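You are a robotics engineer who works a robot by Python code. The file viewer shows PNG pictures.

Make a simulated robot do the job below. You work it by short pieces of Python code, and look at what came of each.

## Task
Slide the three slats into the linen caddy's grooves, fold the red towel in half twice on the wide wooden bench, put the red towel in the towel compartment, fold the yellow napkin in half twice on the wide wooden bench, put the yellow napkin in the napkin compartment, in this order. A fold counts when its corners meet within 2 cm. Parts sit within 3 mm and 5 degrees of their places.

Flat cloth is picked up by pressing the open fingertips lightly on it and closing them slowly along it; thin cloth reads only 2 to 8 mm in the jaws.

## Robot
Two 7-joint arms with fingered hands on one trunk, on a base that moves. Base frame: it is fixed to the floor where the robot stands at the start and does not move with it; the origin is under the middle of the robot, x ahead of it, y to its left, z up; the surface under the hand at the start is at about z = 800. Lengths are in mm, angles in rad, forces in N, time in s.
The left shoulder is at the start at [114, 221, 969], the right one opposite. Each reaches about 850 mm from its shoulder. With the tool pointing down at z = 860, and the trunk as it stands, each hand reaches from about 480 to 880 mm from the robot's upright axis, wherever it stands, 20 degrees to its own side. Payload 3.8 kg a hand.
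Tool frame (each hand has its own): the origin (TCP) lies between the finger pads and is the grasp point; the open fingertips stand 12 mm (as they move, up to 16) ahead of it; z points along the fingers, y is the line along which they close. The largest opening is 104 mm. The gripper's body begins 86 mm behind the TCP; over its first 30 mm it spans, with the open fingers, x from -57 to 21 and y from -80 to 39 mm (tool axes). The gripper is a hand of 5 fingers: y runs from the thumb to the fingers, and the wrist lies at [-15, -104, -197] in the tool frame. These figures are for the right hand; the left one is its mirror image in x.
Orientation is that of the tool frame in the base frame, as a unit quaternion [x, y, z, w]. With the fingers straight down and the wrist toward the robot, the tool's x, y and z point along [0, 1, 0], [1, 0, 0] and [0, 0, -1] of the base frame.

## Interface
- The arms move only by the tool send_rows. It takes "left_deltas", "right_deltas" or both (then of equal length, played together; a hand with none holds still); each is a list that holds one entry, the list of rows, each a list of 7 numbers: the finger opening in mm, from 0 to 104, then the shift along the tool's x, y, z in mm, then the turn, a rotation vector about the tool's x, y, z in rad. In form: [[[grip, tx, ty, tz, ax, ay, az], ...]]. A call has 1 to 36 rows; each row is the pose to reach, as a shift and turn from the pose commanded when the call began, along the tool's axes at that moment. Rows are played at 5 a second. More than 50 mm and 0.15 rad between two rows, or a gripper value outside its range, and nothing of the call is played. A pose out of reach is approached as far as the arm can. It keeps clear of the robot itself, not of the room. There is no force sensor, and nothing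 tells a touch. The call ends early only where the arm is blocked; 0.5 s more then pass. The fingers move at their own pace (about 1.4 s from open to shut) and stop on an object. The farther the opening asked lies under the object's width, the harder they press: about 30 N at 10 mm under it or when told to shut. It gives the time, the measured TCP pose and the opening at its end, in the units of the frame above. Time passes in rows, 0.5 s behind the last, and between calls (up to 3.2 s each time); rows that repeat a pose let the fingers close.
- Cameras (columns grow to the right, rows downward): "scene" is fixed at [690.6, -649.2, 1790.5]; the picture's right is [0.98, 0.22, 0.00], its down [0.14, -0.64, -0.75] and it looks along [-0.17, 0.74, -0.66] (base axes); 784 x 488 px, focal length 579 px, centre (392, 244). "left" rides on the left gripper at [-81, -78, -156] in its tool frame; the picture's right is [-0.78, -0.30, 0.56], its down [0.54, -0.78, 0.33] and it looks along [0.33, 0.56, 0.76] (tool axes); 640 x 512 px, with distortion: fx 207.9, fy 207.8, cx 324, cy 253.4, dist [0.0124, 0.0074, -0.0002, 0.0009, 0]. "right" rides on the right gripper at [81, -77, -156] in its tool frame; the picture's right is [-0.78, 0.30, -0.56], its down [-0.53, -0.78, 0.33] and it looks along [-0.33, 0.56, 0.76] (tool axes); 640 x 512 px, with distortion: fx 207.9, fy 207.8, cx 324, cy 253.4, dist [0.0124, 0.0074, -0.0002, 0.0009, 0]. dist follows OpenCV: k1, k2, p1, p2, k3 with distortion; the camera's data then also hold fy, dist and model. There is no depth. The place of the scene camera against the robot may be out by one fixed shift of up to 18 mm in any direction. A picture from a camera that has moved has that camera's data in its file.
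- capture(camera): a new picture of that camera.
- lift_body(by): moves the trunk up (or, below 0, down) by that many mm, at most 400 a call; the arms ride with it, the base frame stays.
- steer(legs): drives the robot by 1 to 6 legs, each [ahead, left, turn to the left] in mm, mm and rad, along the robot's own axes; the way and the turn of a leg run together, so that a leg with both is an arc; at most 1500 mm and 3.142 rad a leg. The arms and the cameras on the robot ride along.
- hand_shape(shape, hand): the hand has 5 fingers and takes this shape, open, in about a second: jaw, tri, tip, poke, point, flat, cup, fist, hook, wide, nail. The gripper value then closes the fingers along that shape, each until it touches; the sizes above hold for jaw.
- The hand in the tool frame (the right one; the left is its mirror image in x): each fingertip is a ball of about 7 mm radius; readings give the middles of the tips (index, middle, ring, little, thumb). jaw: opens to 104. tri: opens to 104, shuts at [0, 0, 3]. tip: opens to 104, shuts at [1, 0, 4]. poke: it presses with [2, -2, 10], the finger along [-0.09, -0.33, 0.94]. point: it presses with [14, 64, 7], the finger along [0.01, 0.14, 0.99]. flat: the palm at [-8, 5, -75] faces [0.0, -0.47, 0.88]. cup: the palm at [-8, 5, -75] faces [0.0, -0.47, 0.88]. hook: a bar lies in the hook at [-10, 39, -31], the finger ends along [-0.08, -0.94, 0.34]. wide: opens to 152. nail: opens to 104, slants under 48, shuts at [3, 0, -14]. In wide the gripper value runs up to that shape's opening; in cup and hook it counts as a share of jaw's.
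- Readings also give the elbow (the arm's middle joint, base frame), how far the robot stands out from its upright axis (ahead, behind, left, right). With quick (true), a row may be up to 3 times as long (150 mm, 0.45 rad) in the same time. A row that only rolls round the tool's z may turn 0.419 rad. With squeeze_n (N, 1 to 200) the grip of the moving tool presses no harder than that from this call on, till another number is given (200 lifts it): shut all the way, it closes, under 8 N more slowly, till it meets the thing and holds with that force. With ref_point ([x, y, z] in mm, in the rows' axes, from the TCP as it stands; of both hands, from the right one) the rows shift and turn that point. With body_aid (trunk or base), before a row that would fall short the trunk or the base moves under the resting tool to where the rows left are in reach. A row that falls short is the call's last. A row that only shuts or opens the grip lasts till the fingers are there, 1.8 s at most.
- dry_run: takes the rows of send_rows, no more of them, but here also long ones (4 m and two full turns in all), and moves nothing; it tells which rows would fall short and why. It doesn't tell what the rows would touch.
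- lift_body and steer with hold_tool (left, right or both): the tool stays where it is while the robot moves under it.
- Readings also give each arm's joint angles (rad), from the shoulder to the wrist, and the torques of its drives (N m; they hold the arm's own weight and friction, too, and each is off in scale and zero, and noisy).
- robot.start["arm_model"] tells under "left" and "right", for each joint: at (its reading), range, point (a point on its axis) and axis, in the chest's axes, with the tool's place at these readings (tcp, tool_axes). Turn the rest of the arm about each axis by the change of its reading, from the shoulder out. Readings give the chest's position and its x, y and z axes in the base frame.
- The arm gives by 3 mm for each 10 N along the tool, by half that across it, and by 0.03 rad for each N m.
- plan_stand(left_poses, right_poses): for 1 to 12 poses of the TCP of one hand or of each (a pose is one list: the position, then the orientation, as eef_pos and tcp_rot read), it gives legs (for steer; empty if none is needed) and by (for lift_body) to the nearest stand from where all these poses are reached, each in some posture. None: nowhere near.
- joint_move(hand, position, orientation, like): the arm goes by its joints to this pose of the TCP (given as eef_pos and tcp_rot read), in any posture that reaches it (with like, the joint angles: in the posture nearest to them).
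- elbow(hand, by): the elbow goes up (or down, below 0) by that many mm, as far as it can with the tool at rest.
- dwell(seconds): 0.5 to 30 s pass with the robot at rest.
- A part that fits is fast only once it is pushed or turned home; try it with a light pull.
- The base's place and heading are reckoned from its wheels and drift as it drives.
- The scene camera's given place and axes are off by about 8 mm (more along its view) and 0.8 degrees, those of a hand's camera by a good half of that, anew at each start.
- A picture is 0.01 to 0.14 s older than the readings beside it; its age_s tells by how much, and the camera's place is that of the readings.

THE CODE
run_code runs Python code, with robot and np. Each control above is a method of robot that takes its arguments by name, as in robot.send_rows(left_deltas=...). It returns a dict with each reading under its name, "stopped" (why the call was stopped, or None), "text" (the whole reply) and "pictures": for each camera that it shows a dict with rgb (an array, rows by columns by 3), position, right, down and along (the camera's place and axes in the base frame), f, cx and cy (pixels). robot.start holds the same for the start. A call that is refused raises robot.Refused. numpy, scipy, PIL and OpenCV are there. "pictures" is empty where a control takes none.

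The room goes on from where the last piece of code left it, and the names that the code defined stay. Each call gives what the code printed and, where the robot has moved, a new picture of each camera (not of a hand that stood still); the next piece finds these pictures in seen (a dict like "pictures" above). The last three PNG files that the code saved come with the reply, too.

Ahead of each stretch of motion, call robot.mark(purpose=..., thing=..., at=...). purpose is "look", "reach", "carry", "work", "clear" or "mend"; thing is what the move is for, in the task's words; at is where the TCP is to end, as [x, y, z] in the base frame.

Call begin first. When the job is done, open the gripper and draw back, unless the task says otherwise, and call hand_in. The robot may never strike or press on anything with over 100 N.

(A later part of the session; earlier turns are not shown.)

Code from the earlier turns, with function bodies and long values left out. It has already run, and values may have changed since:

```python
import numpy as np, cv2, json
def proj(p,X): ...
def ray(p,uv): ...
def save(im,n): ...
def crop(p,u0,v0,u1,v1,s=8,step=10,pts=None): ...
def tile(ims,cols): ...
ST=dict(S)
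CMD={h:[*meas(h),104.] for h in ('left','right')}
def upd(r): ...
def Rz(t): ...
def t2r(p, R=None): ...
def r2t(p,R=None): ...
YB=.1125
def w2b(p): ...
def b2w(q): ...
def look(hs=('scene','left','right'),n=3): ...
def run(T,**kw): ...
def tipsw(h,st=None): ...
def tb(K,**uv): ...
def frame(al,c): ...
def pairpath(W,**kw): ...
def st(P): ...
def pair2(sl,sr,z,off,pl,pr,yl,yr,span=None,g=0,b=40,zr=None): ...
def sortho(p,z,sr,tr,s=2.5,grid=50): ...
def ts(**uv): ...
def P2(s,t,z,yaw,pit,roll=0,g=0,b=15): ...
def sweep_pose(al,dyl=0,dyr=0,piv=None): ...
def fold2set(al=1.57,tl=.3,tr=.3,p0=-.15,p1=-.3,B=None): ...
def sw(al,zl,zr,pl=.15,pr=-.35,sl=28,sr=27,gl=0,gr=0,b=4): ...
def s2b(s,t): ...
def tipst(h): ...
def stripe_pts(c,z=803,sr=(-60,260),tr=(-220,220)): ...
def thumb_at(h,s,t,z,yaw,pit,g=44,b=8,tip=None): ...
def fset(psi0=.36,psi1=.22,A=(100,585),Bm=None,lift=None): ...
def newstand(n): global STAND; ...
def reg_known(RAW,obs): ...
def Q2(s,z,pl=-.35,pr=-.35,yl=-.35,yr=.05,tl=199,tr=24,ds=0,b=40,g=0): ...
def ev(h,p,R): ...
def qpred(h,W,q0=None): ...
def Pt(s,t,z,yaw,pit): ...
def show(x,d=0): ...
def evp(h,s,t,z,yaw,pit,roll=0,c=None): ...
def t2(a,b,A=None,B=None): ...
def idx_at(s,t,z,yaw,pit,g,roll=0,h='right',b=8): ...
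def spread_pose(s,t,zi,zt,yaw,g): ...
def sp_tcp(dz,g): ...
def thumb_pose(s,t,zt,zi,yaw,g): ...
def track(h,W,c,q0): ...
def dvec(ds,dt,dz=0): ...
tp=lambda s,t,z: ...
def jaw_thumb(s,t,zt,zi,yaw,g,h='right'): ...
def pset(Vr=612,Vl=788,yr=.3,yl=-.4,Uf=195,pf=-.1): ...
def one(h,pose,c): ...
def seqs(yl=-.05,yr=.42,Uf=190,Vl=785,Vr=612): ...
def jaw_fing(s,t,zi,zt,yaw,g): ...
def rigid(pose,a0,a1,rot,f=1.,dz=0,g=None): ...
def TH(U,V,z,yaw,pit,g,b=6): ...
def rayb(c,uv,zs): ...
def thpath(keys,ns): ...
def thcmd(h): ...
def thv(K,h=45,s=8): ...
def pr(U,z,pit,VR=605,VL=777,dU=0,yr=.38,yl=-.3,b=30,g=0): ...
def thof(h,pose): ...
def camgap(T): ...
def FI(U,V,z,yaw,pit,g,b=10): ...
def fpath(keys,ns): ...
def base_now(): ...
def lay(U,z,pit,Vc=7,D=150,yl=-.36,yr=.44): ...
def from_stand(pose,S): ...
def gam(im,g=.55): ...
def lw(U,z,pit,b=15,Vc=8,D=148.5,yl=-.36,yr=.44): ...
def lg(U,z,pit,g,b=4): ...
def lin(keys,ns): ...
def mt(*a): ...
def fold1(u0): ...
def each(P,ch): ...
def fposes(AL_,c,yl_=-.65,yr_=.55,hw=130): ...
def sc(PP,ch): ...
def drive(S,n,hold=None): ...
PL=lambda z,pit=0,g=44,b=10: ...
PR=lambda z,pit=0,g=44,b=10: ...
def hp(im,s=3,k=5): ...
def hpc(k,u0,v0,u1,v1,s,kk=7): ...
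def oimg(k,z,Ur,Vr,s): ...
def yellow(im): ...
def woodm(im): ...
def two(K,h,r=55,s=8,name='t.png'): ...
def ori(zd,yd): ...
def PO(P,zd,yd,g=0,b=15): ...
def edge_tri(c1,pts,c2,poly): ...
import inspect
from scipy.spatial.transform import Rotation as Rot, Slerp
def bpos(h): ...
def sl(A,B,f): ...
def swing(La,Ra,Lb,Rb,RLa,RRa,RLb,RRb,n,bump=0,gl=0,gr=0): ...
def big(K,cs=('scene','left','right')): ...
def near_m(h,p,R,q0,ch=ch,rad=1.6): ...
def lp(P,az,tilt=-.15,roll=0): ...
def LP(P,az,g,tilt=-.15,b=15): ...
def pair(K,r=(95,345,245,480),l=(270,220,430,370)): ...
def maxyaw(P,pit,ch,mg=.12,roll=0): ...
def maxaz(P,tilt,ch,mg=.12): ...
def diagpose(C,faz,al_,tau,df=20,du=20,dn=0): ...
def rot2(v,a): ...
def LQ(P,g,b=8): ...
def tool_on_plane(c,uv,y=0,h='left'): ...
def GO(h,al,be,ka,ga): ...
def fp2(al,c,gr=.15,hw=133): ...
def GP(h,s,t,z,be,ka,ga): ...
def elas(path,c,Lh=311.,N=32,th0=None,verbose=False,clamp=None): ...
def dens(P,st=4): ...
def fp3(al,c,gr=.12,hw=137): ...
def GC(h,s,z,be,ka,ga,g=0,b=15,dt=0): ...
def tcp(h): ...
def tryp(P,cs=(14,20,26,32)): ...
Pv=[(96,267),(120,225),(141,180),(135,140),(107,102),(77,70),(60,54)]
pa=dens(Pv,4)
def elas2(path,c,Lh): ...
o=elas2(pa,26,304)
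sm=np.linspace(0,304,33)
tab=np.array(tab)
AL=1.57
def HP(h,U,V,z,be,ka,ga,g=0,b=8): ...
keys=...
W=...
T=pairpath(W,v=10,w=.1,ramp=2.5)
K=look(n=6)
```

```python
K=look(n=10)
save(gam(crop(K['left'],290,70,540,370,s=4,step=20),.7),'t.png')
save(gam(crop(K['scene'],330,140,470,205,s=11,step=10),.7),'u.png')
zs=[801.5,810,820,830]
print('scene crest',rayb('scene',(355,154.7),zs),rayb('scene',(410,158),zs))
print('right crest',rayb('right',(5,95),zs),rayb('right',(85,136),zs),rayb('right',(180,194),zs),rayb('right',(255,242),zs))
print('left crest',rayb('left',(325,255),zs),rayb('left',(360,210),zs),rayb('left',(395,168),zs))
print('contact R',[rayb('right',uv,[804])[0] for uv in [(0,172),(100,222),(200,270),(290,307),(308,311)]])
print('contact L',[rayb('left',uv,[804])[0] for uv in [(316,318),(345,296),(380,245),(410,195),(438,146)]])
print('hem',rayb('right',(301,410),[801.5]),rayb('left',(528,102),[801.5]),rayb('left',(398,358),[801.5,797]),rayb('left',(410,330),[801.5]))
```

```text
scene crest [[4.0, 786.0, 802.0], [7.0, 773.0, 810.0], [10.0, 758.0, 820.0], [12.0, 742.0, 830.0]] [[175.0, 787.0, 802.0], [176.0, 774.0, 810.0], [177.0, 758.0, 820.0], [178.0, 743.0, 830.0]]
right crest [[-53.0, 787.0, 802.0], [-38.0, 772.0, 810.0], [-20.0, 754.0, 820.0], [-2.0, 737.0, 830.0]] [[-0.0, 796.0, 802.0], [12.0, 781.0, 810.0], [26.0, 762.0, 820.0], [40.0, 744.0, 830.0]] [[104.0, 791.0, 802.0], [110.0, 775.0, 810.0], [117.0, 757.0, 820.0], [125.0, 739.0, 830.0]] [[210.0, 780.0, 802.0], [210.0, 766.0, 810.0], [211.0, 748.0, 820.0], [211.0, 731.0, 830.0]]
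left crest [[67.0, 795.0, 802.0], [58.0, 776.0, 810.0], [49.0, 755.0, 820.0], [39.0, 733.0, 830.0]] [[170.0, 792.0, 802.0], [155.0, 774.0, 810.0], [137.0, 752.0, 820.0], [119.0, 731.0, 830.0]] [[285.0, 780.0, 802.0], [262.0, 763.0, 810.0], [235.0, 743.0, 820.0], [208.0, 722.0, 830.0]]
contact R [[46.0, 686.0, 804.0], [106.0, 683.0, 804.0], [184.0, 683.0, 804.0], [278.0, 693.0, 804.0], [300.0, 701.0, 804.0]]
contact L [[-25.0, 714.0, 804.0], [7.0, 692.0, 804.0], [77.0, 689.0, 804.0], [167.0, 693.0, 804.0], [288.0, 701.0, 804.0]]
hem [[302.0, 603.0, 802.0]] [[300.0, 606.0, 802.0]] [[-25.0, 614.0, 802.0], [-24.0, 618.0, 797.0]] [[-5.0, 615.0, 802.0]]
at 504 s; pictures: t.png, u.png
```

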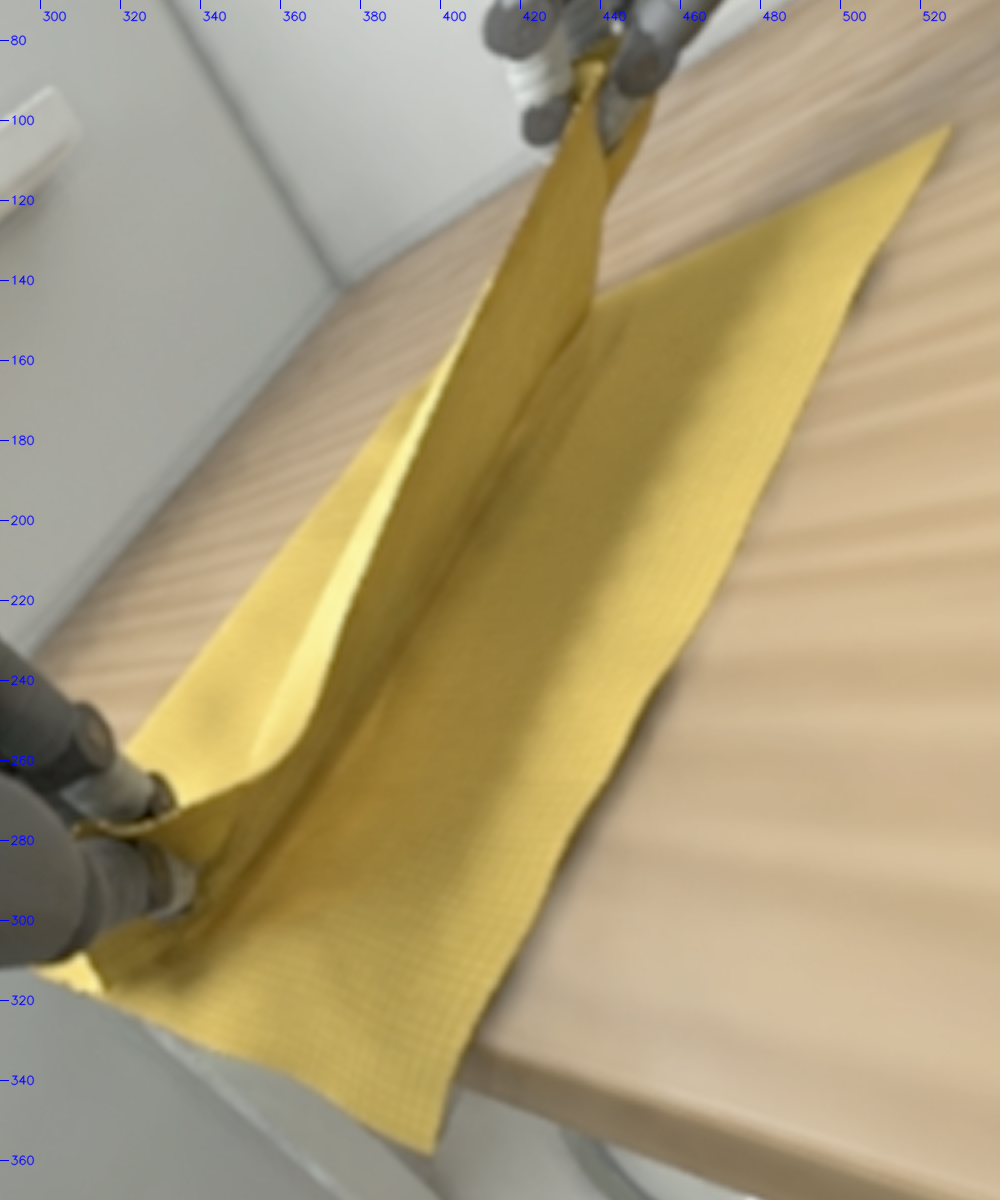

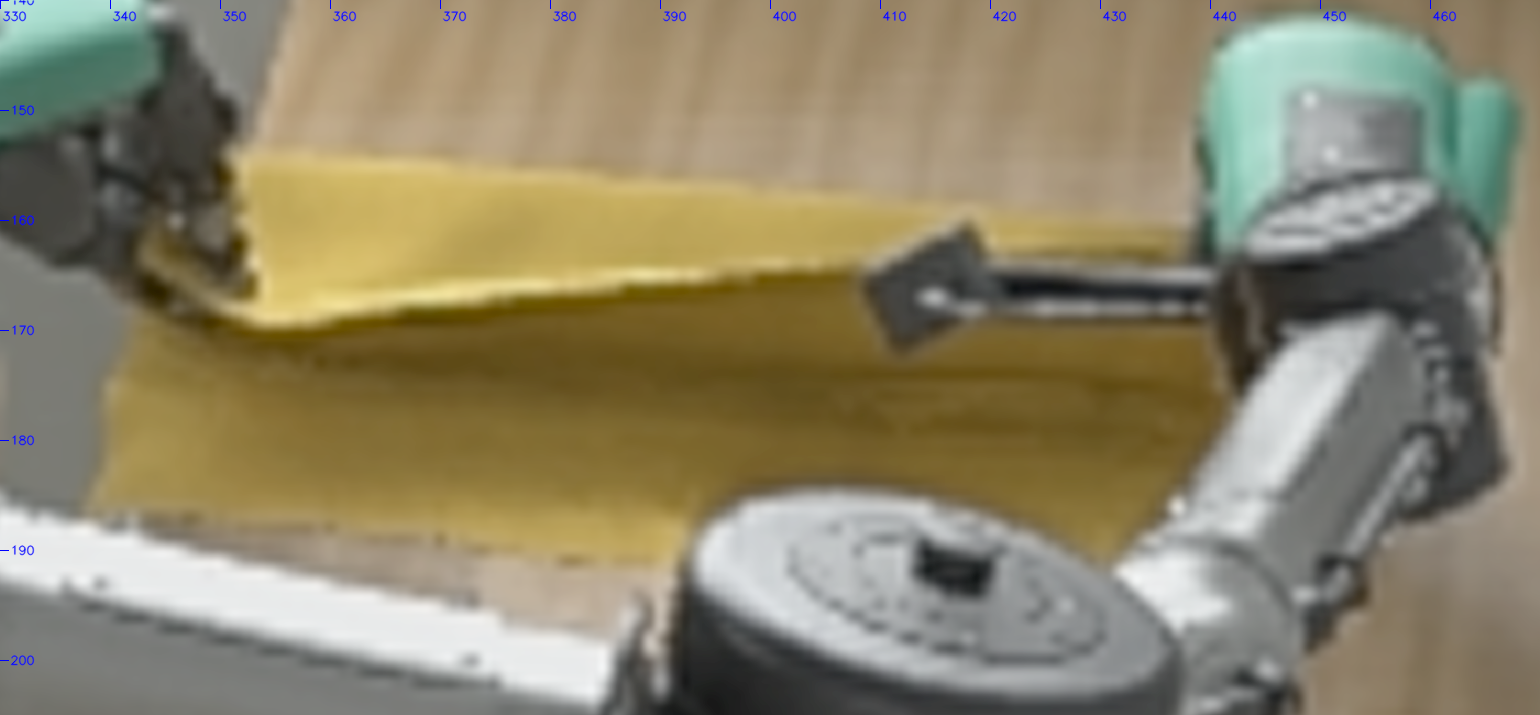

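```python
topL=[(322,277),(335,273),(355,264),(365,252),(372,230),(385,195),(400,162),(415,135),(432,98)]
topR=[(0,147),(50,166),(100,187),(150,205),(200,226),(260,252),(308,272)]
topS=[(343,162),(348,167),(353,169.3),(360,168.8),(380,166.5),(405,164),(438,162.5)]
print('L-R');edge_tri('left',topL[3:8],'right',topR)
print('L-S');edge_tri('left',topL[:7],'scene',topS)
save(tile([hpc(K['left'],400,70,480,170,9),hpc(K['left'],290,250,380,350,9)],2),'t.png')
save(gam(crop(K['right'],230,240,340,350,s=9,step=10),.7),'u.png')
```

```text
L-R
(365, 252) [  0. 147.] (array([ 49.8, 681.2, 823.6]), [[-2.1, -1.2], [-2.9, 2.8]])
(372, 230) [  2.5 148. ] (array([ 64.5, 669. , 836.3]), [[0.0, 0.0], [0.0, -0.0]])
(385, 195) [159.3 208.9] (array([132.9, 695.5, 832.3]), [[-0.0, -0.0], [-0.0, 0.0]])
(400, 162) [281.2 260.8] (array([247.8, 739.4, 820.8]), [[-0.0, -0.0], [-0.0, 0.0]])
(415, 135) [305.6 271. ] (array([272.5, 714.6, 839.9]), [[-0.0, -0.0], [-0.0, 0.0]])
L-S
(322, 277) [343.3 162.3] (array([ -7.4, 659.4, 855.2]), [[0.1, 0.0], [-0.0, -0.0]])
(335, 273) [345.7 164.7] (array([  0.2, 654. , 851.2]), [[0.0, 0.0], [-0.0, -0.0]])
(355, 264) [350.2 168. ] (array([ 14.2, 646.9, 845.7]), [[0.0, 0.0], [0.0, -0.0]])
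(365, 252) [351.3 168.5] (array([ 19.7, 634.5, 852.6]), [[-0.0, -0.0], [-0.0, 0.0]])
(372, 230) [370.5 167.6] (array([ 68.9, 674.3, 833. ]), [[0.0, 0.0], [0.0, -0.0]])
(385, 195) [394.  165.1] (array([135.1, 697.5, 831.2]), [[-0.0, -0.0], [0.0, 0.0]])
(400, 162) [346.4 165.4] (array([ 17.9, 576.1, 901.4]), [[0.1, 0.0], [-0.0, -0.0]])
at 504 s; pictures: t.png, u.png
```

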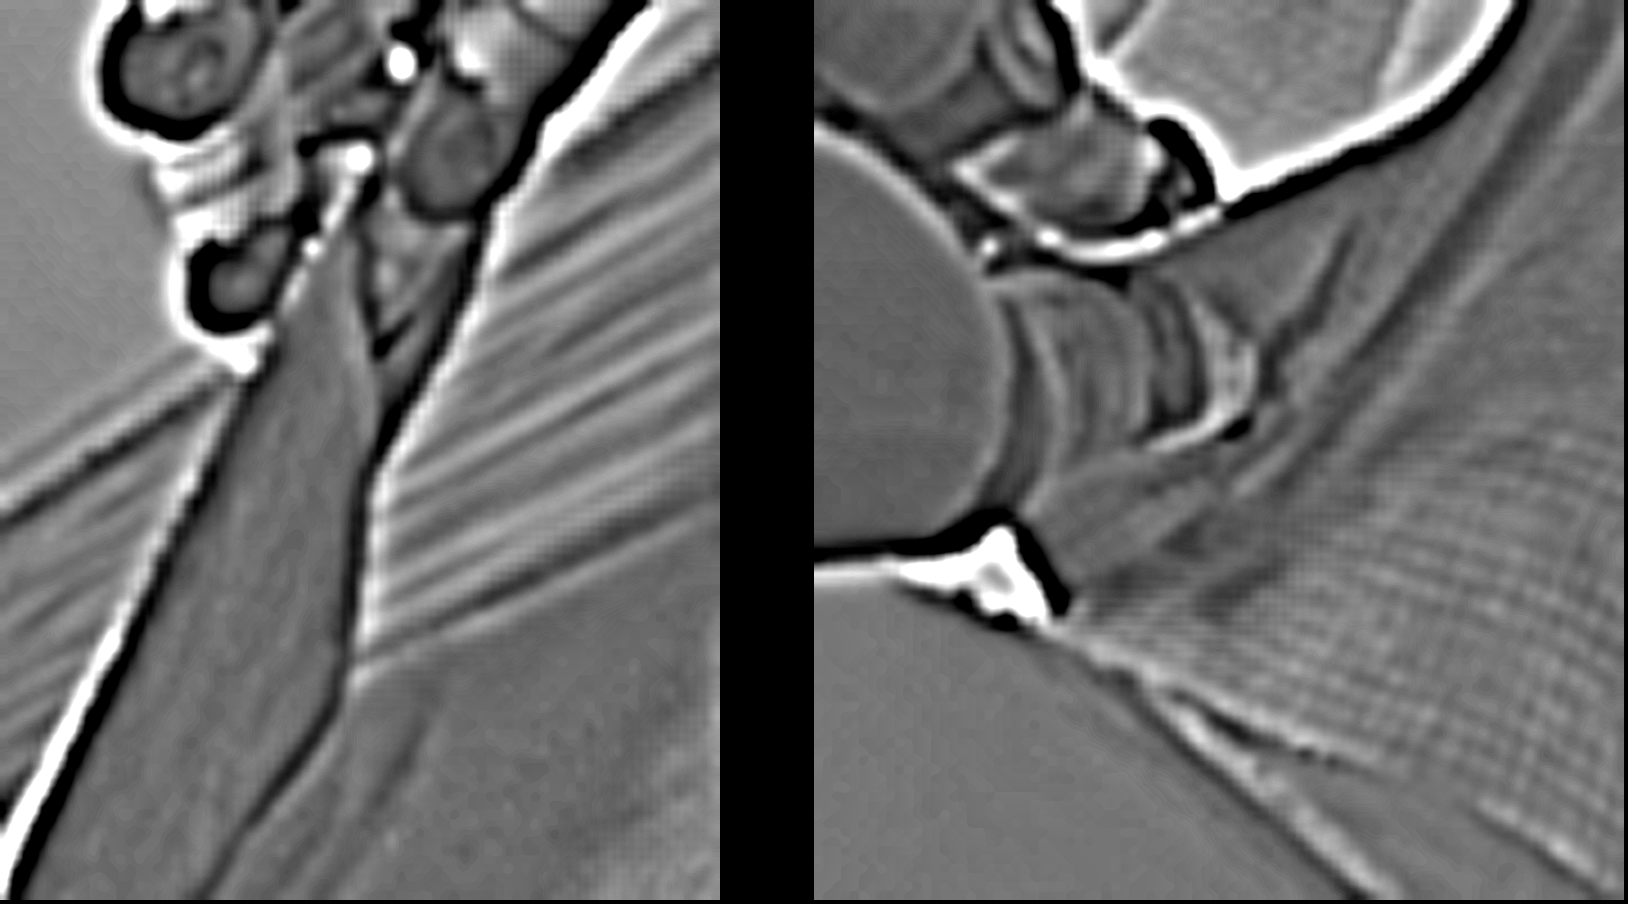

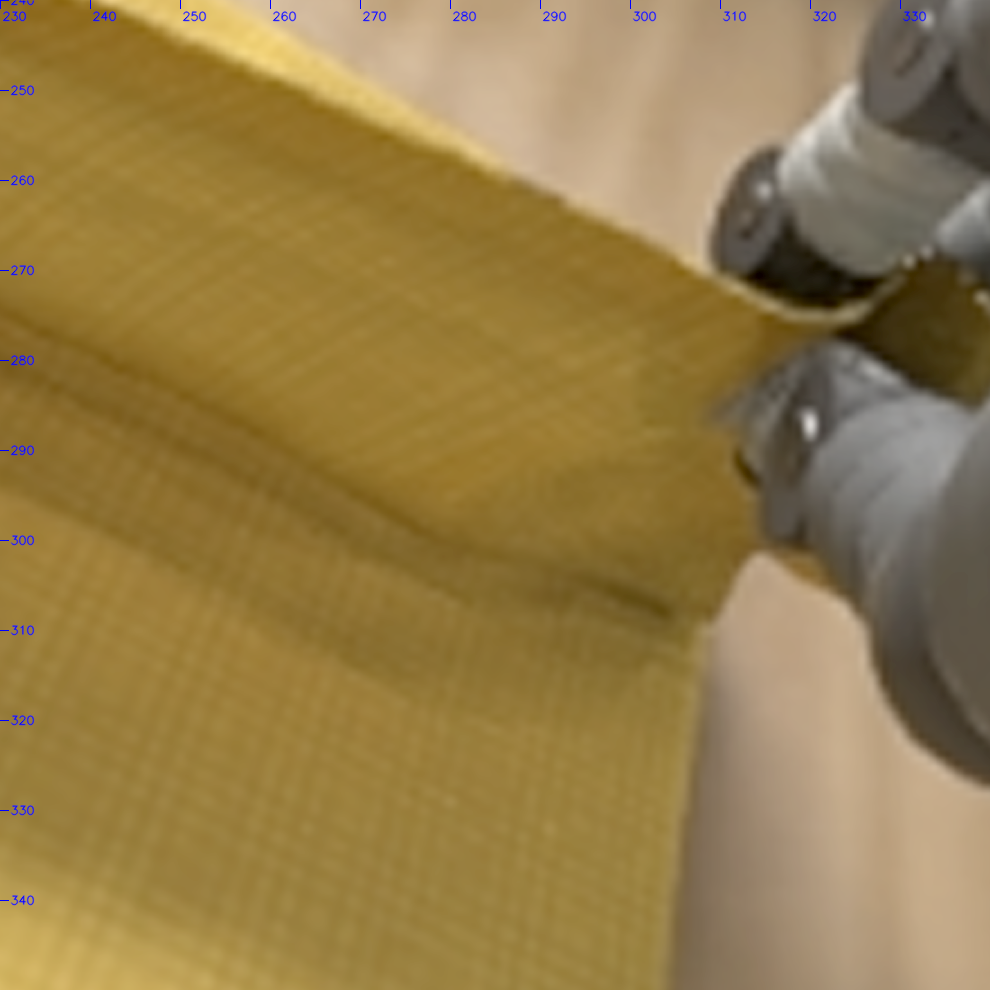

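```python
W=[(HP('left',-1,678,832,1.57,1.05,.785),HP('right',281,657,857,.55,0,.08)),(HP('left',-1,668,830,1.57,1.05,.785),HP('right',281,643,851,.55,0,.08))]
T=pairpath(W,v=6,w=.1,ramp=1.5);print(len(T['left']))
print(run(T));print(tcp('left'),tcp('right'))
```

```text
7
left pos [264.8 698.3 830.5] err [-0.5  1.1  0.5] rot err [-0.0, -0.004, -0.003] grip 0.0 q [1.295, 0.187, -1.602, 1.518, 0.014, -0.789, 1.349] elbow [-187.6, 506.3, 1005.7]
right pos [547.5 699.2 853.3] err [-0.9  1.4  2.3] rot err [0.002, -0.004, -0.003] grip 1.6 q [0.344, 1.37, -0.463, 1.491, 2.569, -0.248, -1.194] elbow [532.3, 203.1, 1063.7]
chest [23.7, 177.0, 1134.4] bow 0.162 base [27.1, 157.7, 1.468] t 505.6
True
[ -1.4 669.2 830.5] [280.2 644.5 853.3]
at 506 s; pictures: scene, right, left
```

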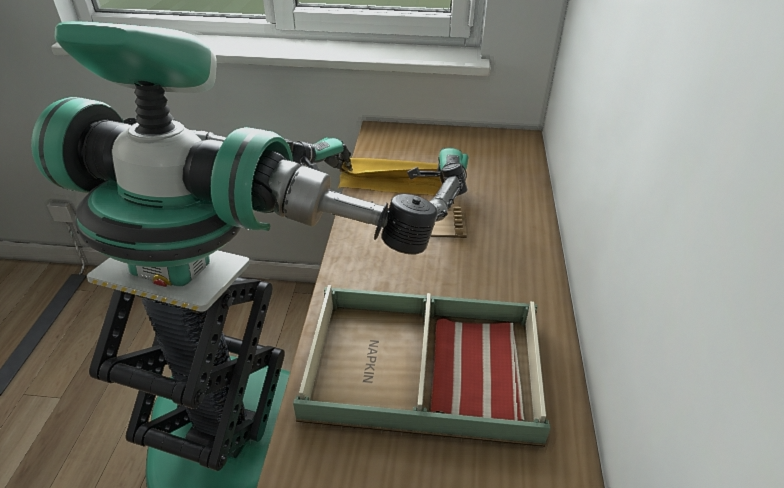

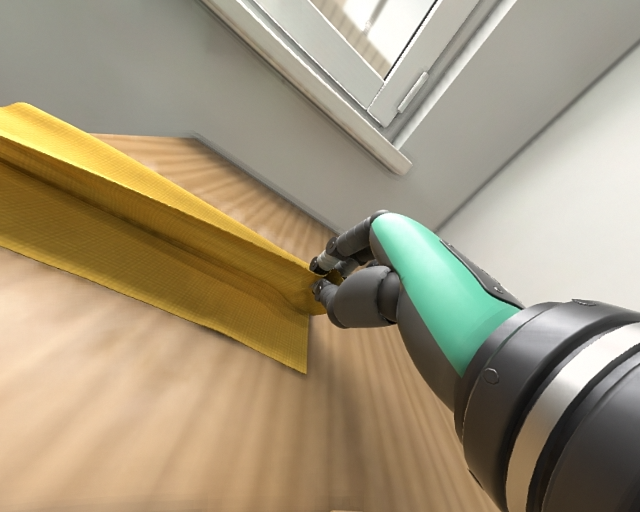

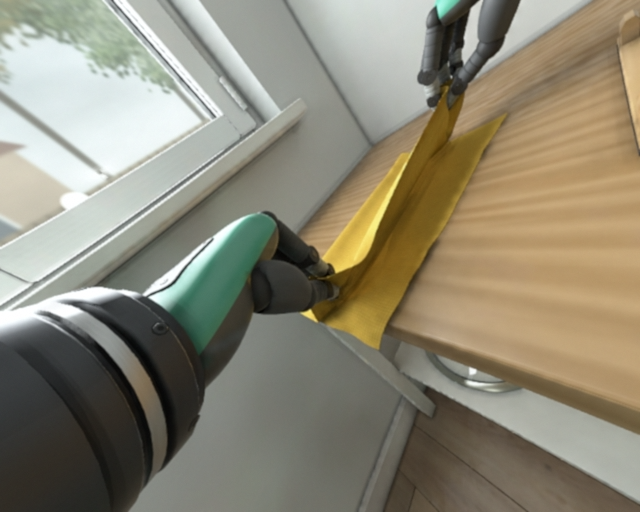

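```python
K=look(n=8)
save(gam(crop(K['left'],280,50,540,350,s=4,step=20),.7),'t.png')
save(gam(crop(K['right'],0,60,360,420,s=3,step=20),.7),'v.png')
save(gam(crop(K['scene'],330,140,470,205,s=11,step=10),.7),'u.png')
```

```text
at 506 s; pictures: t.png, v.png, u.png
```

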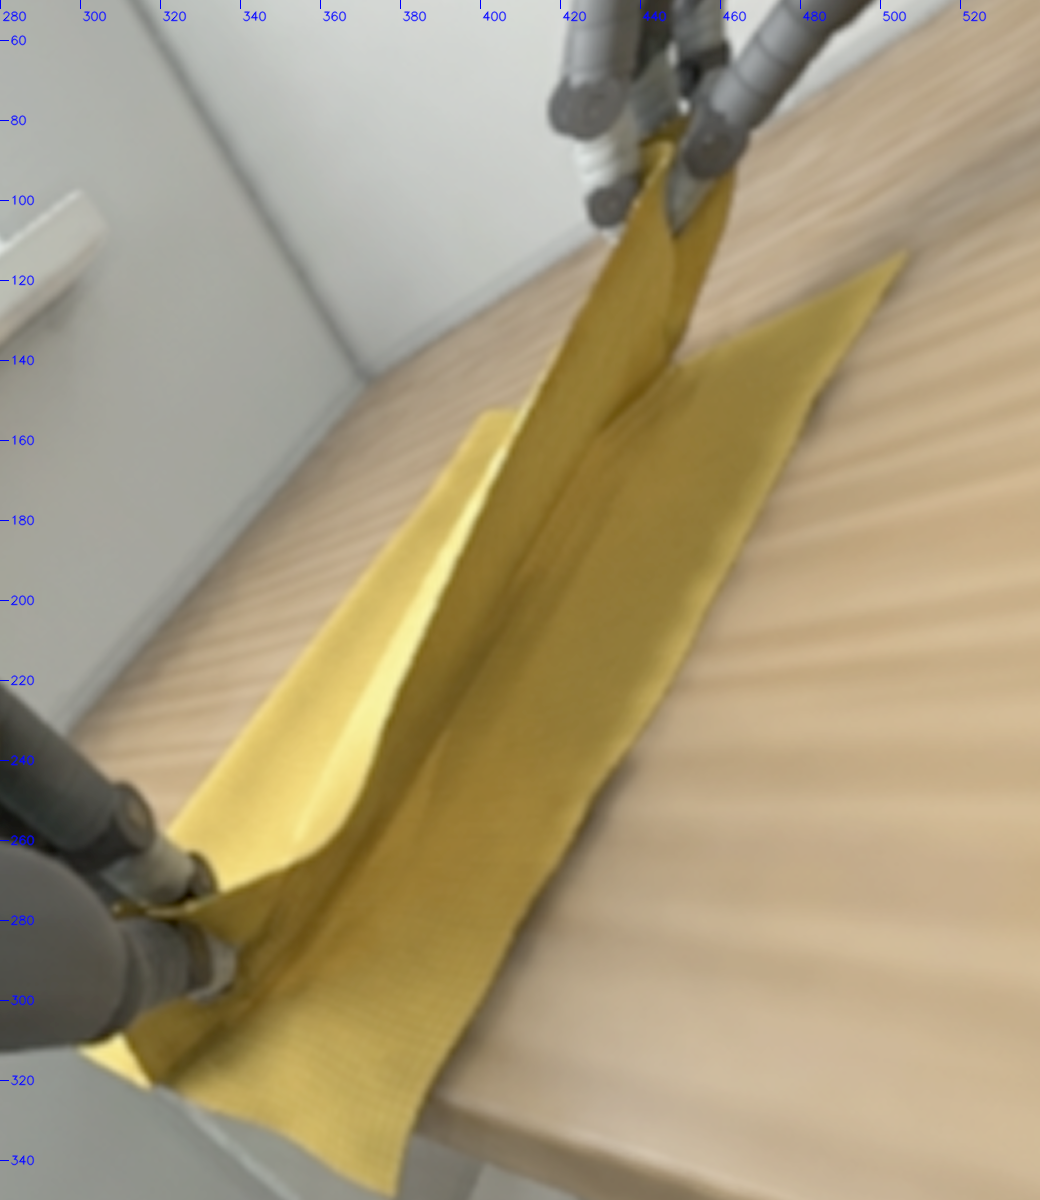

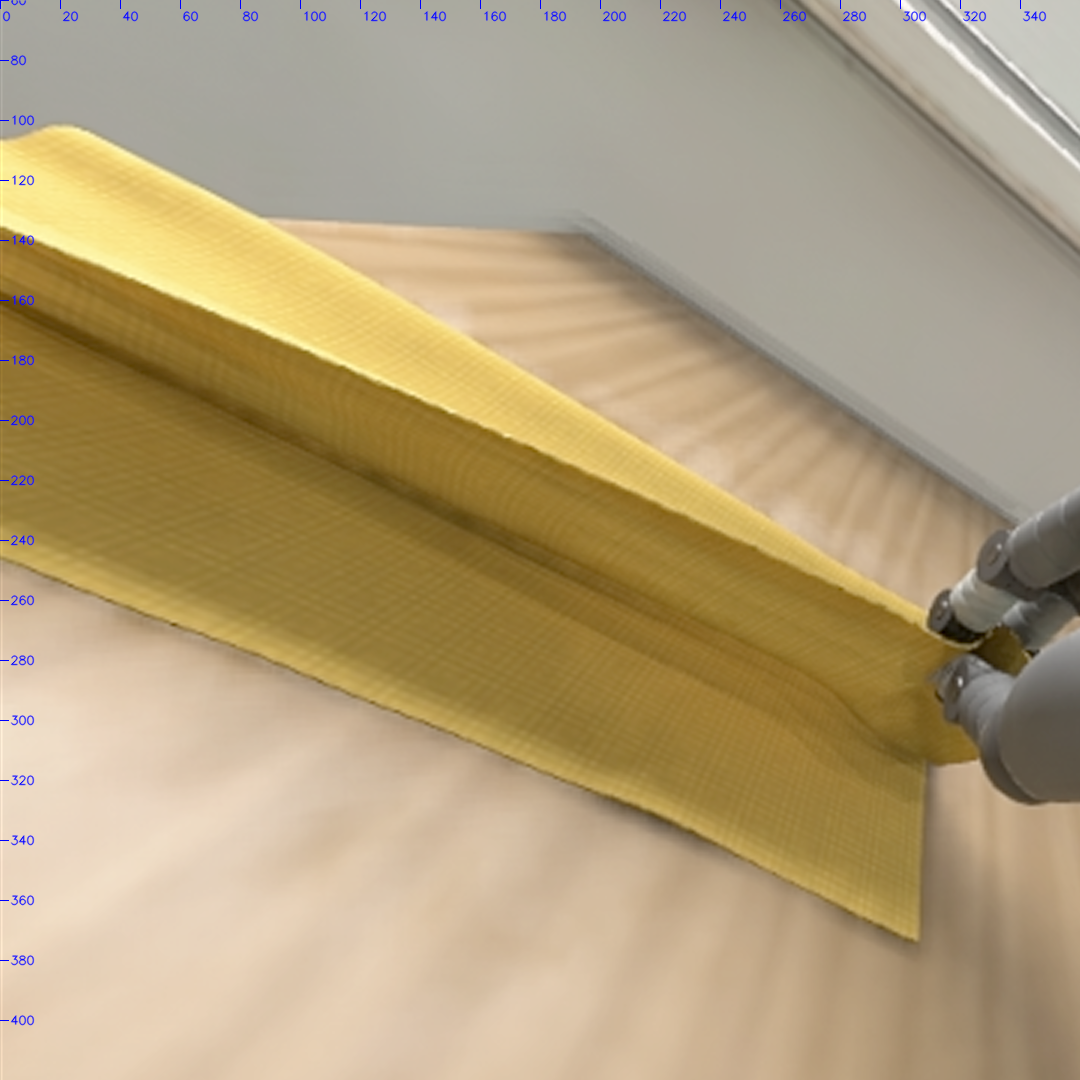

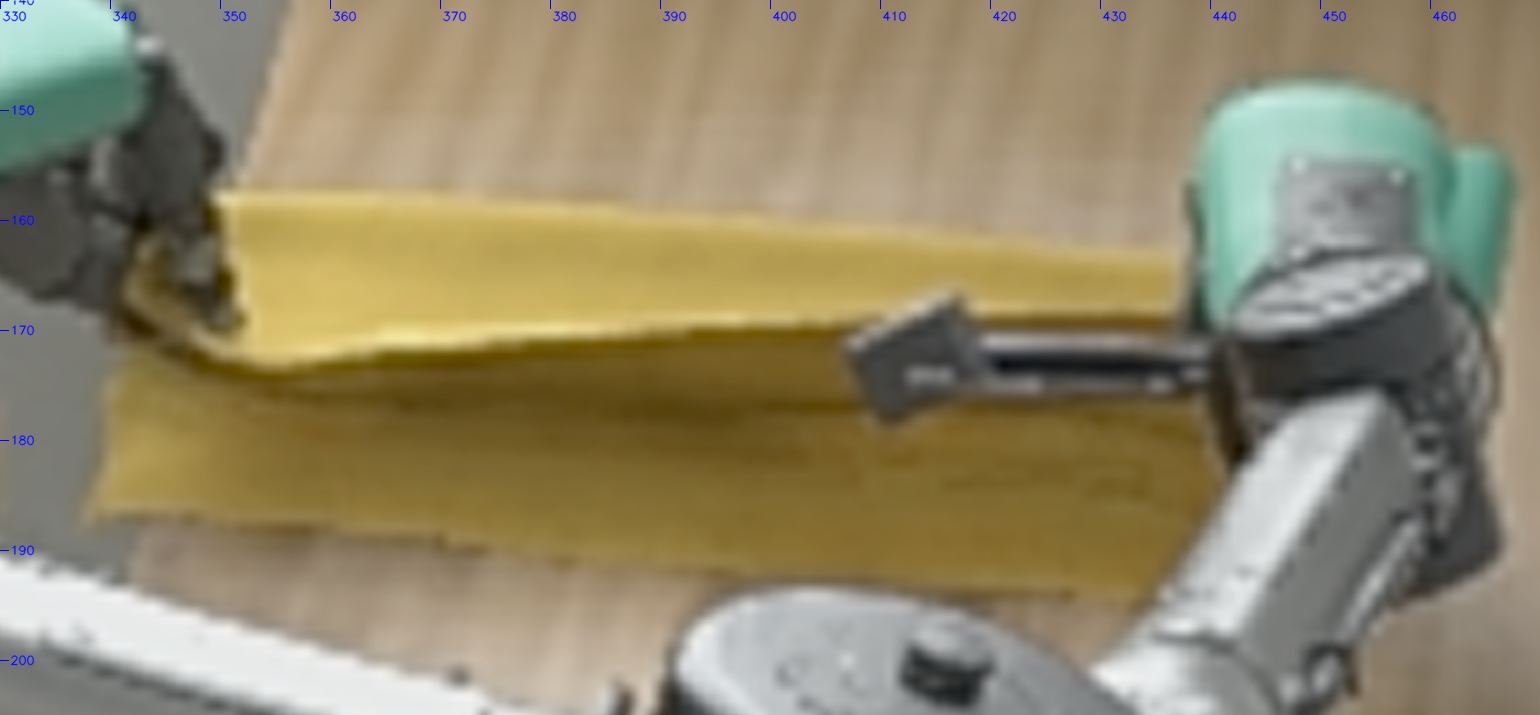

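```python
zs=[801.5,810,820]
print('scene crest',rayb('scene',(355,157.5),zs),rayb('scene',(410,160.7),zs),rayb('scene',(436,163),zs))
print('right crest',rayb('right',(22,102),zs),rayb('right',(87,132),zs),rayb('right',(180,186),zs),rayb('right',(260,236),zs))
print('left crest',rayb('left',(325,254),zs),rayb('left',(360,207),zs),rayb('left',(401,153),zs))
print('near crest corner',tb(K,right=(20,102),scene=(348,157.3)))
print('contact R',[rayb('right',uv,[804])[0] for uv in [(0,160),(80,198),(160,236),(240,273),(270,288),(300,313)]])
print('contact L',[rayb('left',uv,[804])[0] for uv in [(318,321),(345,298),(380,243),(410,195),(430,158),(448,141)]])
print('hem',rayb('right',(306,373.5),[801.5]),rayb('left',(506.5,113.5),[801.5]),rayb('left',(379,349),[801.5,797]),rayb('left',(387,324),[801.5]))
print('far side top layer',tb(K,left=(449,140),right=(308,314.5)),tb(K,left=(456,120),right=(325,313.5)))
for X in [(0,635,852),(140,632,858),(275,632,873)]: print(X,[proj(K[c],b2w(X)[None])[0].round(1) for c in ('left','right','scene')])
```

```text
scene crest [[7.0, 771.0, 802.0], [9.0, 758.0, 810.0], [12.0, 742.0, 820.0]] [[177.0, 772.0, 802.0], [178.0, 759.0, 810.0], [179.0, 743.0, 820.0]] [[256.0, 768.0, 802.0], [257.0, 755.0, 810.0], [257.0, 740.0, 820.0]]
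right crest [[-42.0, 763.0, 802.0], [-27.0, 747.0, 810.0], [-9.0, 729.0, 820.0]] [[-4.0, 777.0, 802.0], [9.0, 761.0, 810.0], [24.0, 742.0, 820.0]] [[95.0, 779.0, 802.0], [101.0, 763.0, 810.0], [110.0, 744.0, 820.0]] [[211.0, 773.0, 802.0], [211.0, 757.0, 810.0], [211.0, 738.0, 820.0]]
left crest [[70.0, 778.0, 802.0], [62.0, 760.0, 810.0], [52.0, 738.0, 820.0]] [[182.0, 780.0, 802.0], [166.0, 762.0, 810.0], [147.0, 740.0, 820.0]] [[351.0, 780.0, 802.0], [323.0, 761.0, 810.0], [291.0, 739.0, 820.0]]
near crest corner (array([ -7.5, 728.4, 823.8]), [[4.1, -2.7], [-0.2, 1.3]])
contact R [[38.0, 669.0, 804.0], [82.0, 670.0, 804.0], [140.0, 672.0, 804.0], [214.0, 677.0, 804.0], [249.0, 678.0, 804.0], [288.0, 664.0, 804.0]]
contact L [[-26.0, 689.0, 804.0], [6.0, 672.0, 804.0], [82.0, 672.0, 804.0], [168.0, 673.0, 804.0], [257.0, 681.0, 804.0], [290.0, 667.0, 804.0]]
hem [[302.0, 604.0, 802.0]] [[297.0, 603.0, 802.0]] [[-24.0, 611.0, 802.0], [-23.0, 615.0, 797.0]] [[-5.0, 614.0, 802.0]]
far side top layer (array([299.8, 670.1, 801.6]), [[-0.2, -0.1], [-0.1, 0.3]]) (array([307.3, 656.9, 822.2]), [[-1.2, -0.4], [-0.7, 1.6]])
(0, 635, 852) [array([333.4, 273.8]), array([-373.3,  -59.7]), array([344.5, 168.1])]
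(140, 632, 858) [array([409.7, 158.7]), array([141.9, 196.9]), array([393.3, 170.1])]
(275, 632, 873) [array([451.9,  81. ]), array([328.9, 281.6]), array([441.6, 168.6])]
at 506 s; pictures: none, as the robot has not moved
```

```python
W=[(HP('left',-1,668,825,1.57,1.05,.785),HP('right',281,641,837,.55,0,.08)),(HP('left',-1,667,821,1.57,1.05,.785),HP('right',281,634,825,.55,0,.08)),(HP('left',-1,666,818,1.57,1.05,.785),HP('right',281,630,818,.55,0,.08))]
T=pairpath(W,v=7,w=.1,ramp=1.5);print(len(T['left']),qpred('right',T['right'][-1:]))
print(run(T));print(tcp('left'),tcp('right'),w2b(r2t(np.array(ST['right_elbow']))))
```

```text
7 [(array([ 0.16,  1.27, -0.27,  1.45,  2.54, -0.29, -1.28]), array([ 212.,  142., 1033.]))]
left pos [265.4 695.9 820.8] err [-0.1  0.7  2.8] rot err [0.004, -0.005, -0.003] grip 0.0 q [1.269, 0.183, -1.604, 1.508, -0.023, -0.782, 1.363] elbow [-184.9, 499.5, 999.7]
right pos [547.7 686.4 818.9] err [-1.9  1.5  0.9] rot err [0.002, -0.004, -0.003] grip 1.7 q [0.147, 1.248, -0.237, 1.464, 2.443, -0.286, -1.201] elbow [525.4, 192.4, 1029.4]
chest [23.6, 176.7, 1134.3] bow 0.162 base [27.1, 157.7, 1.468] t 507.4
True
[ -1.1 666.7 820.8] [279.2 631.7 818.9] [ 212.33  141.76 1029.4 ]
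at 507 s; pictures: scene, right, left
```

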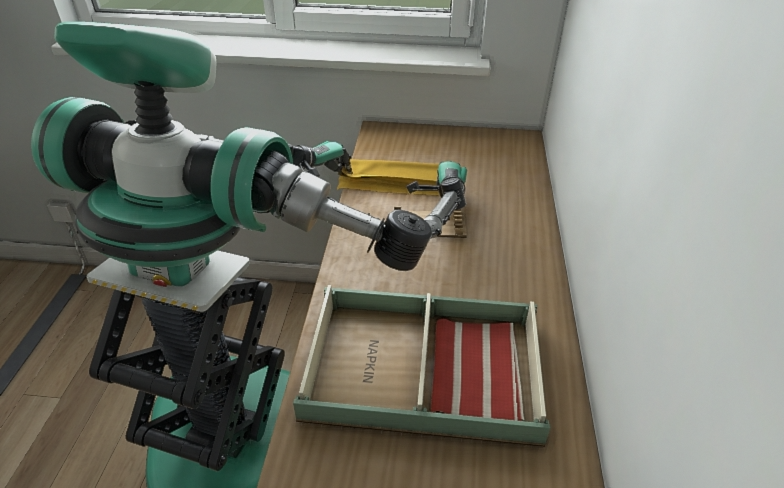

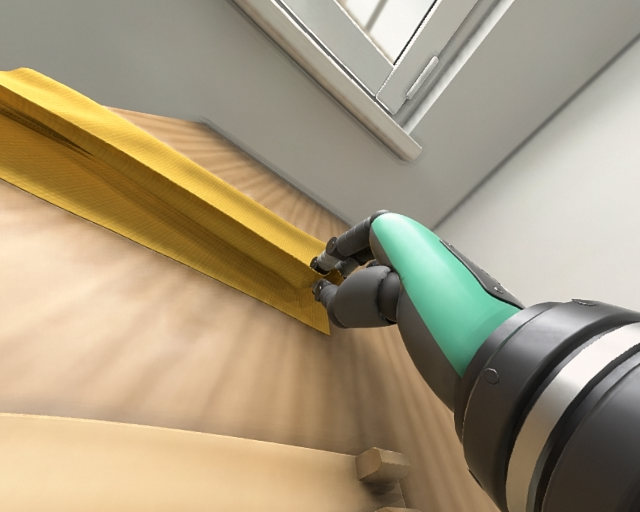

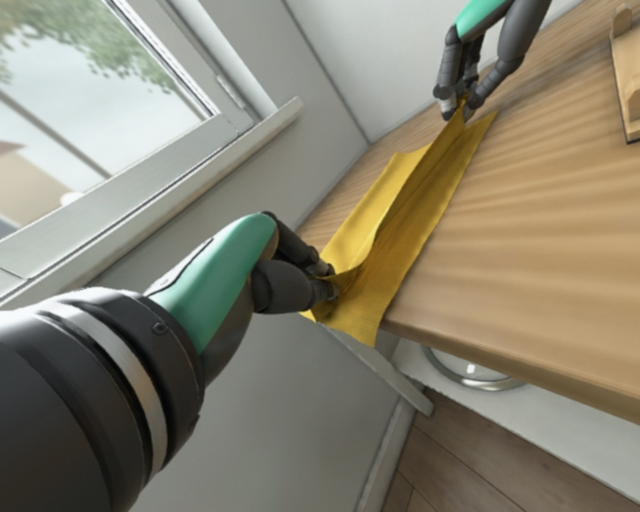

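```python
K=look(n=8)
save(gam(crop(K['left'],280,60,540,350,s=4,step=20),.7),'t.png')
save(gam(crop(K['right'],0,60,380,380,s=3,step=20),.7),'v.png')
save(gam(crop(K['scene'],330,140,470,205,s=11,step=10),.7),'u.png');print([w2b(t).round(1) for t in tipsw('left')],[w2b(t).round(1) for t in tipsw('right')])
```

```text
[array([  8.2, 666.4, 818.6]), array([ -5.1, 676.8, 817.5]), array([-22.4, 686.1, 819.8]), array([-33.9, 694.4, 832. ]), array([ -0.6, 667. , 817.4])] [array([269.8, 640.4, 819.7]), array([289.6, 641.9, 819.7]), array([306.5, 635.8, 817.5]), array([322.5, 631.9, 828.8]), array([280.1, 635.7, 823.4])]
at 507 s; pictures: t.png, v.png, u.png
```

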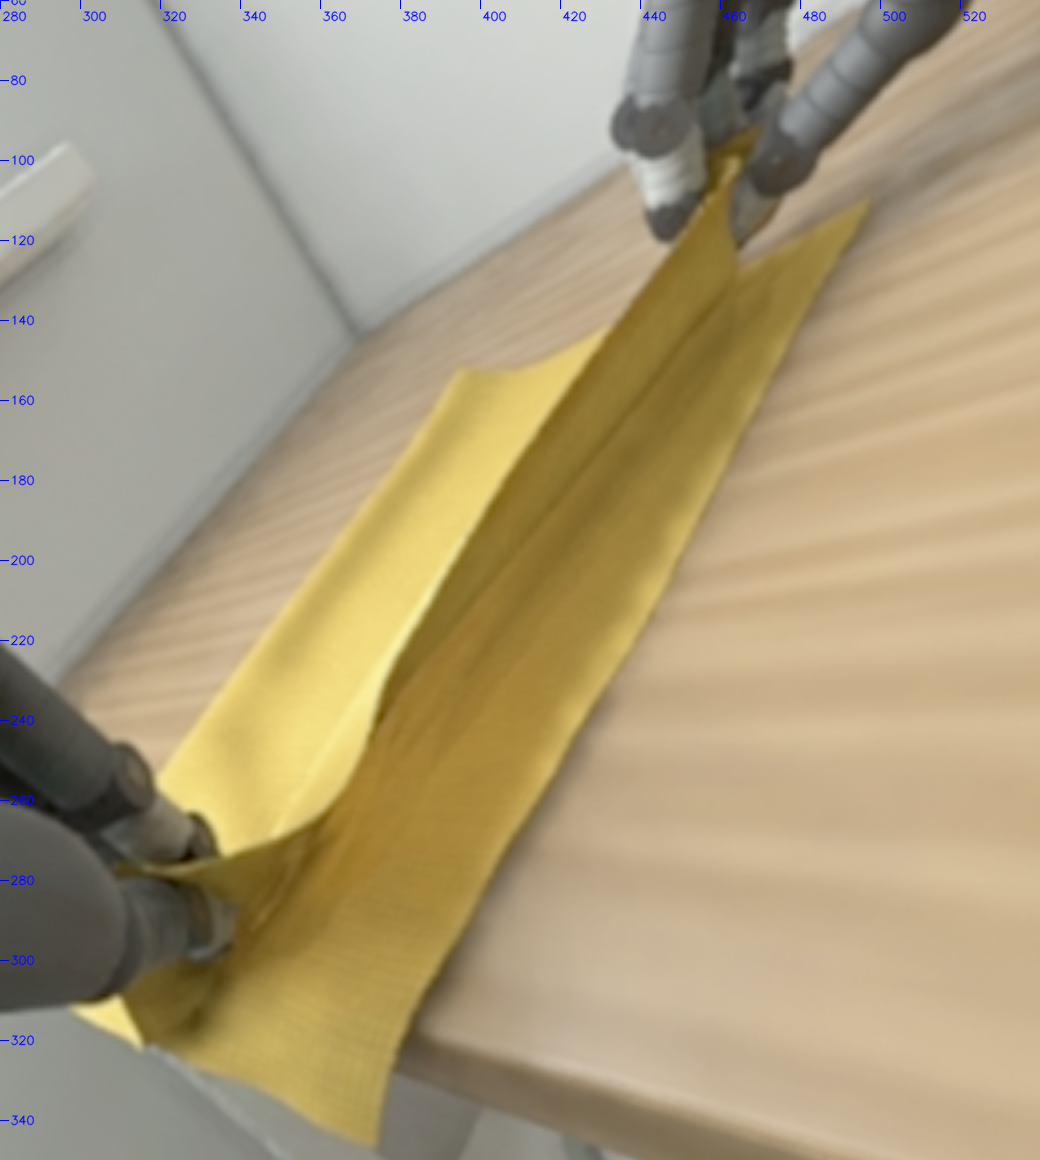

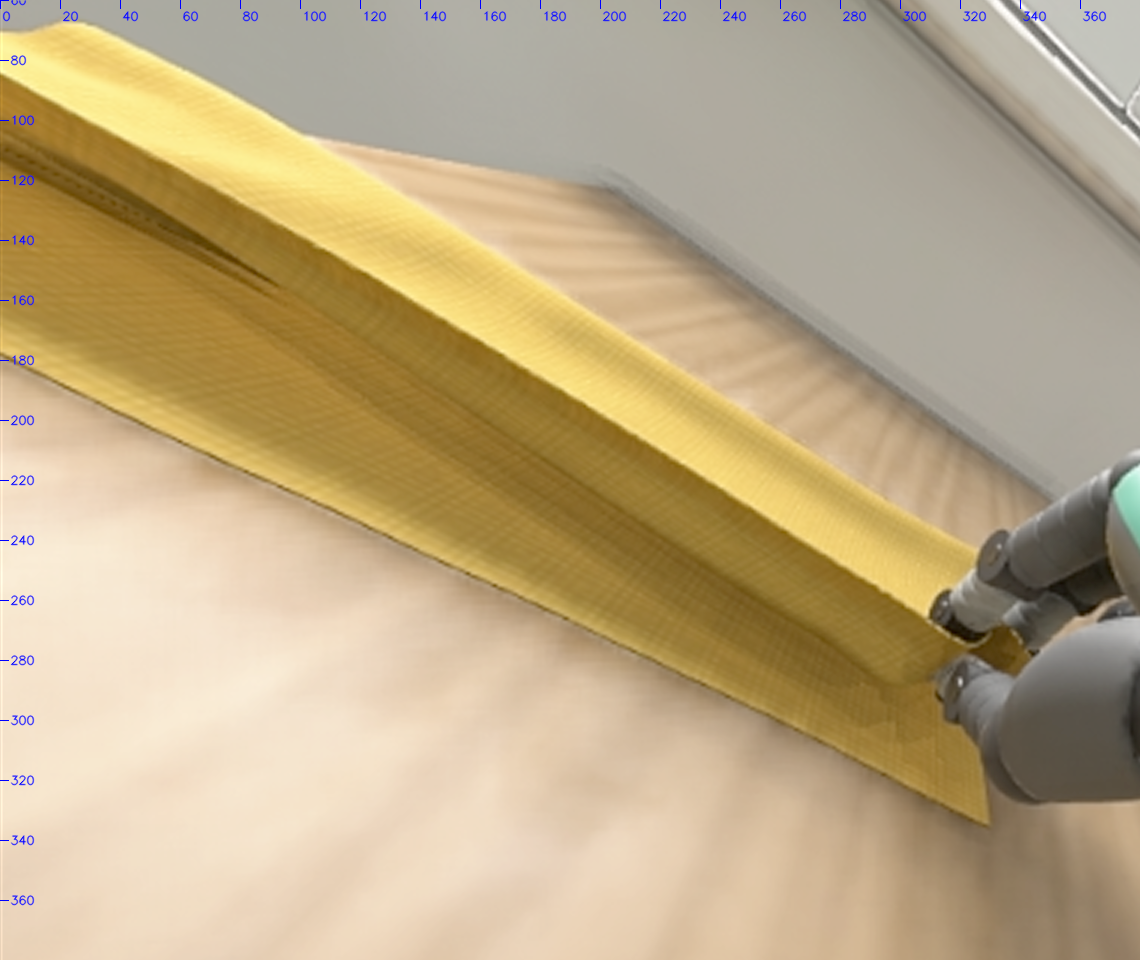

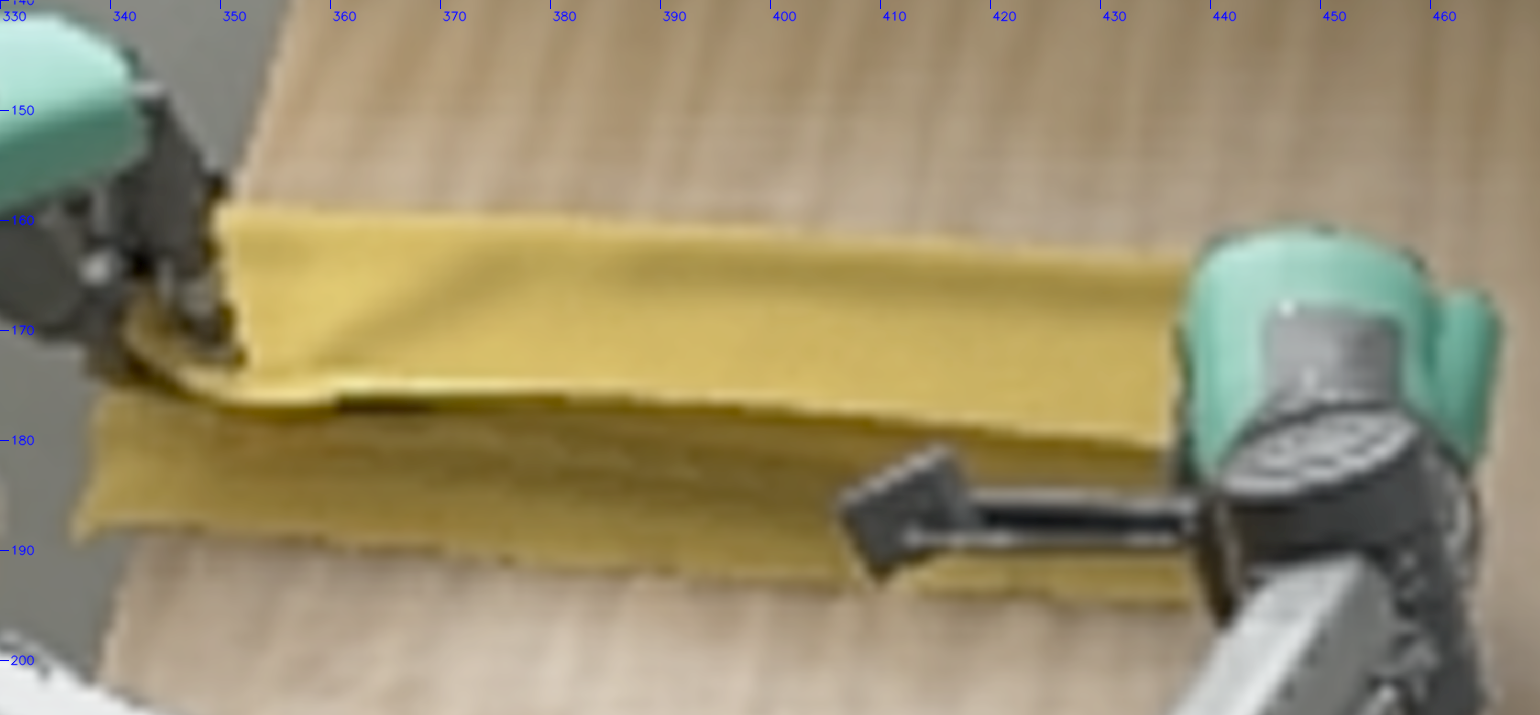

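```python
def onU(c,uv,U):
    o=w2b(K[c]['position']);v=Rz(-YB)@ray(K[c],uv)[0];return (o+v*(U-o[0])/v[0]).round(1)
print([onU('left',uv,302).tolist() for uv in [(393.5,154),(397,152),(405,153),(415,151.5),(432,142),(464,128),(497.5,109.5),(469,92)]])
print([onU('right',uv,-24).tolist() for uv in [(32,70),(22,67.5),(10,70),(0,70)]])
print(rayb('right',(330,335),[801.5]),rayb('left',(374,347),[801.5,797]))
print([thcmd(h) for h in ('left','right')]);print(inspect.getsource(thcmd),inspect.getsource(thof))
```

```text
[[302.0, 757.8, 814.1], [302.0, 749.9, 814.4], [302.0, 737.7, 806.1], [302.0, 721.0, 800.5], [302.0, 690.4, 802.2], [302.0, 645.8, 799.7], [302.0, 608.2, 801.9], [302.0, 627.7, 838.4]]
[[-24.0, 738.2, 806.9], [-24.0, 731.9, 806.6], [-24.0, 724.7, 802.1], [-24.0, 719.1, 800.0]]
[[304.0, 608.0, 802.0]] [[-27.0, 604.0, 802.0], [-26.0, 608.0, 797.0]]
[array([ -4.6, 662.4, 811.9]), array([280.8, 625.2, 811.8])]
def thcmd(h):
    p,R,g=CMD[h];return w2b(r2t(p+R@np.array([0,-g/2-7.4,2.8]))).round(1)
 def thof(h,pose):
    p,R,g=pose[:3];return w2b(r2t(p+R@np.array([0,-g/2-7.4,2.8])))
at 507 s; pictures: none, as the robot has not moved
```

```python
yl,yr=AL-.785,AL+.08;pit=-.52
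a=thcmd('left');b=thcmd('right')
p_,R_=r2t(*TH(*a,yl,pit,0)[:2]);print(Rot.from_matrix(R_.T@r2t(CMD['left'][0],CMD['left'][1])[1]).magnitude())
TL=thpath([(*a,yl,pit,0),(-11,656,813,yl,pit,16),(-28,639,813.5,yl,pit,44),(-46,624,816,yl,pit,56),(-58,612,835,yl,pit,60),(-66,602,880,yl,pit,60)],[2,3,2,2,3])
TR=thpath([(*b,yr,-.55,0),(281,617,813.5,yr,-.55,14),(282,600,814,yr,-.55,38),(283,588,817,yr,-.55,48),(284,582,838,yr,-.55,54),(284,582,885,yr,-.55,60)],[2,3,2,2,3])
T={'left':TL,'right':TR}
robot.mark(purpose='clear',thing='yellow napkin',at=[float(x) for x in TR[-1][0]])
print(run(T));print(tcp('left'),tcp('right'),w2b(r2t(np.array(ST['right_elbow']))))
```

```text
0.0006091891836894942
STOPPED stopped in row 3 (left hand): the arm was blocked; the commanded pose is now the measured one
left pos [264.7 696.3 821.6] err [ 38.2  46.9 -79.4] rot err [0.0, -0.002, -0.004] grip 4.3 q [1.272, 0.185, -1.604, 1.515, -0.012, -0.787, 1.354] elbow [-188.1, 502.7, 997.4]
right pos [547.8 684.2 822.9] err [ -4.   16.9 -84. ] rot err [0.005, 0.003, -0.003] grip 22.0 q [0.122, 1.244, -0.199, 1.473, 2.421, -0.305, -1.255] elbow [526.8, 188.2, 1025.9]
chest [23.6, 177.1, 1134.2] bow 0.162 base [27.1, 157.7, 1.468] t 508.2
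False
[ -1.7 667.2 821.6] [279.1 629.5 822.9] [ 213.34  137.45 1025.9 ]
at 508 s; pictures: scene, right, left
```

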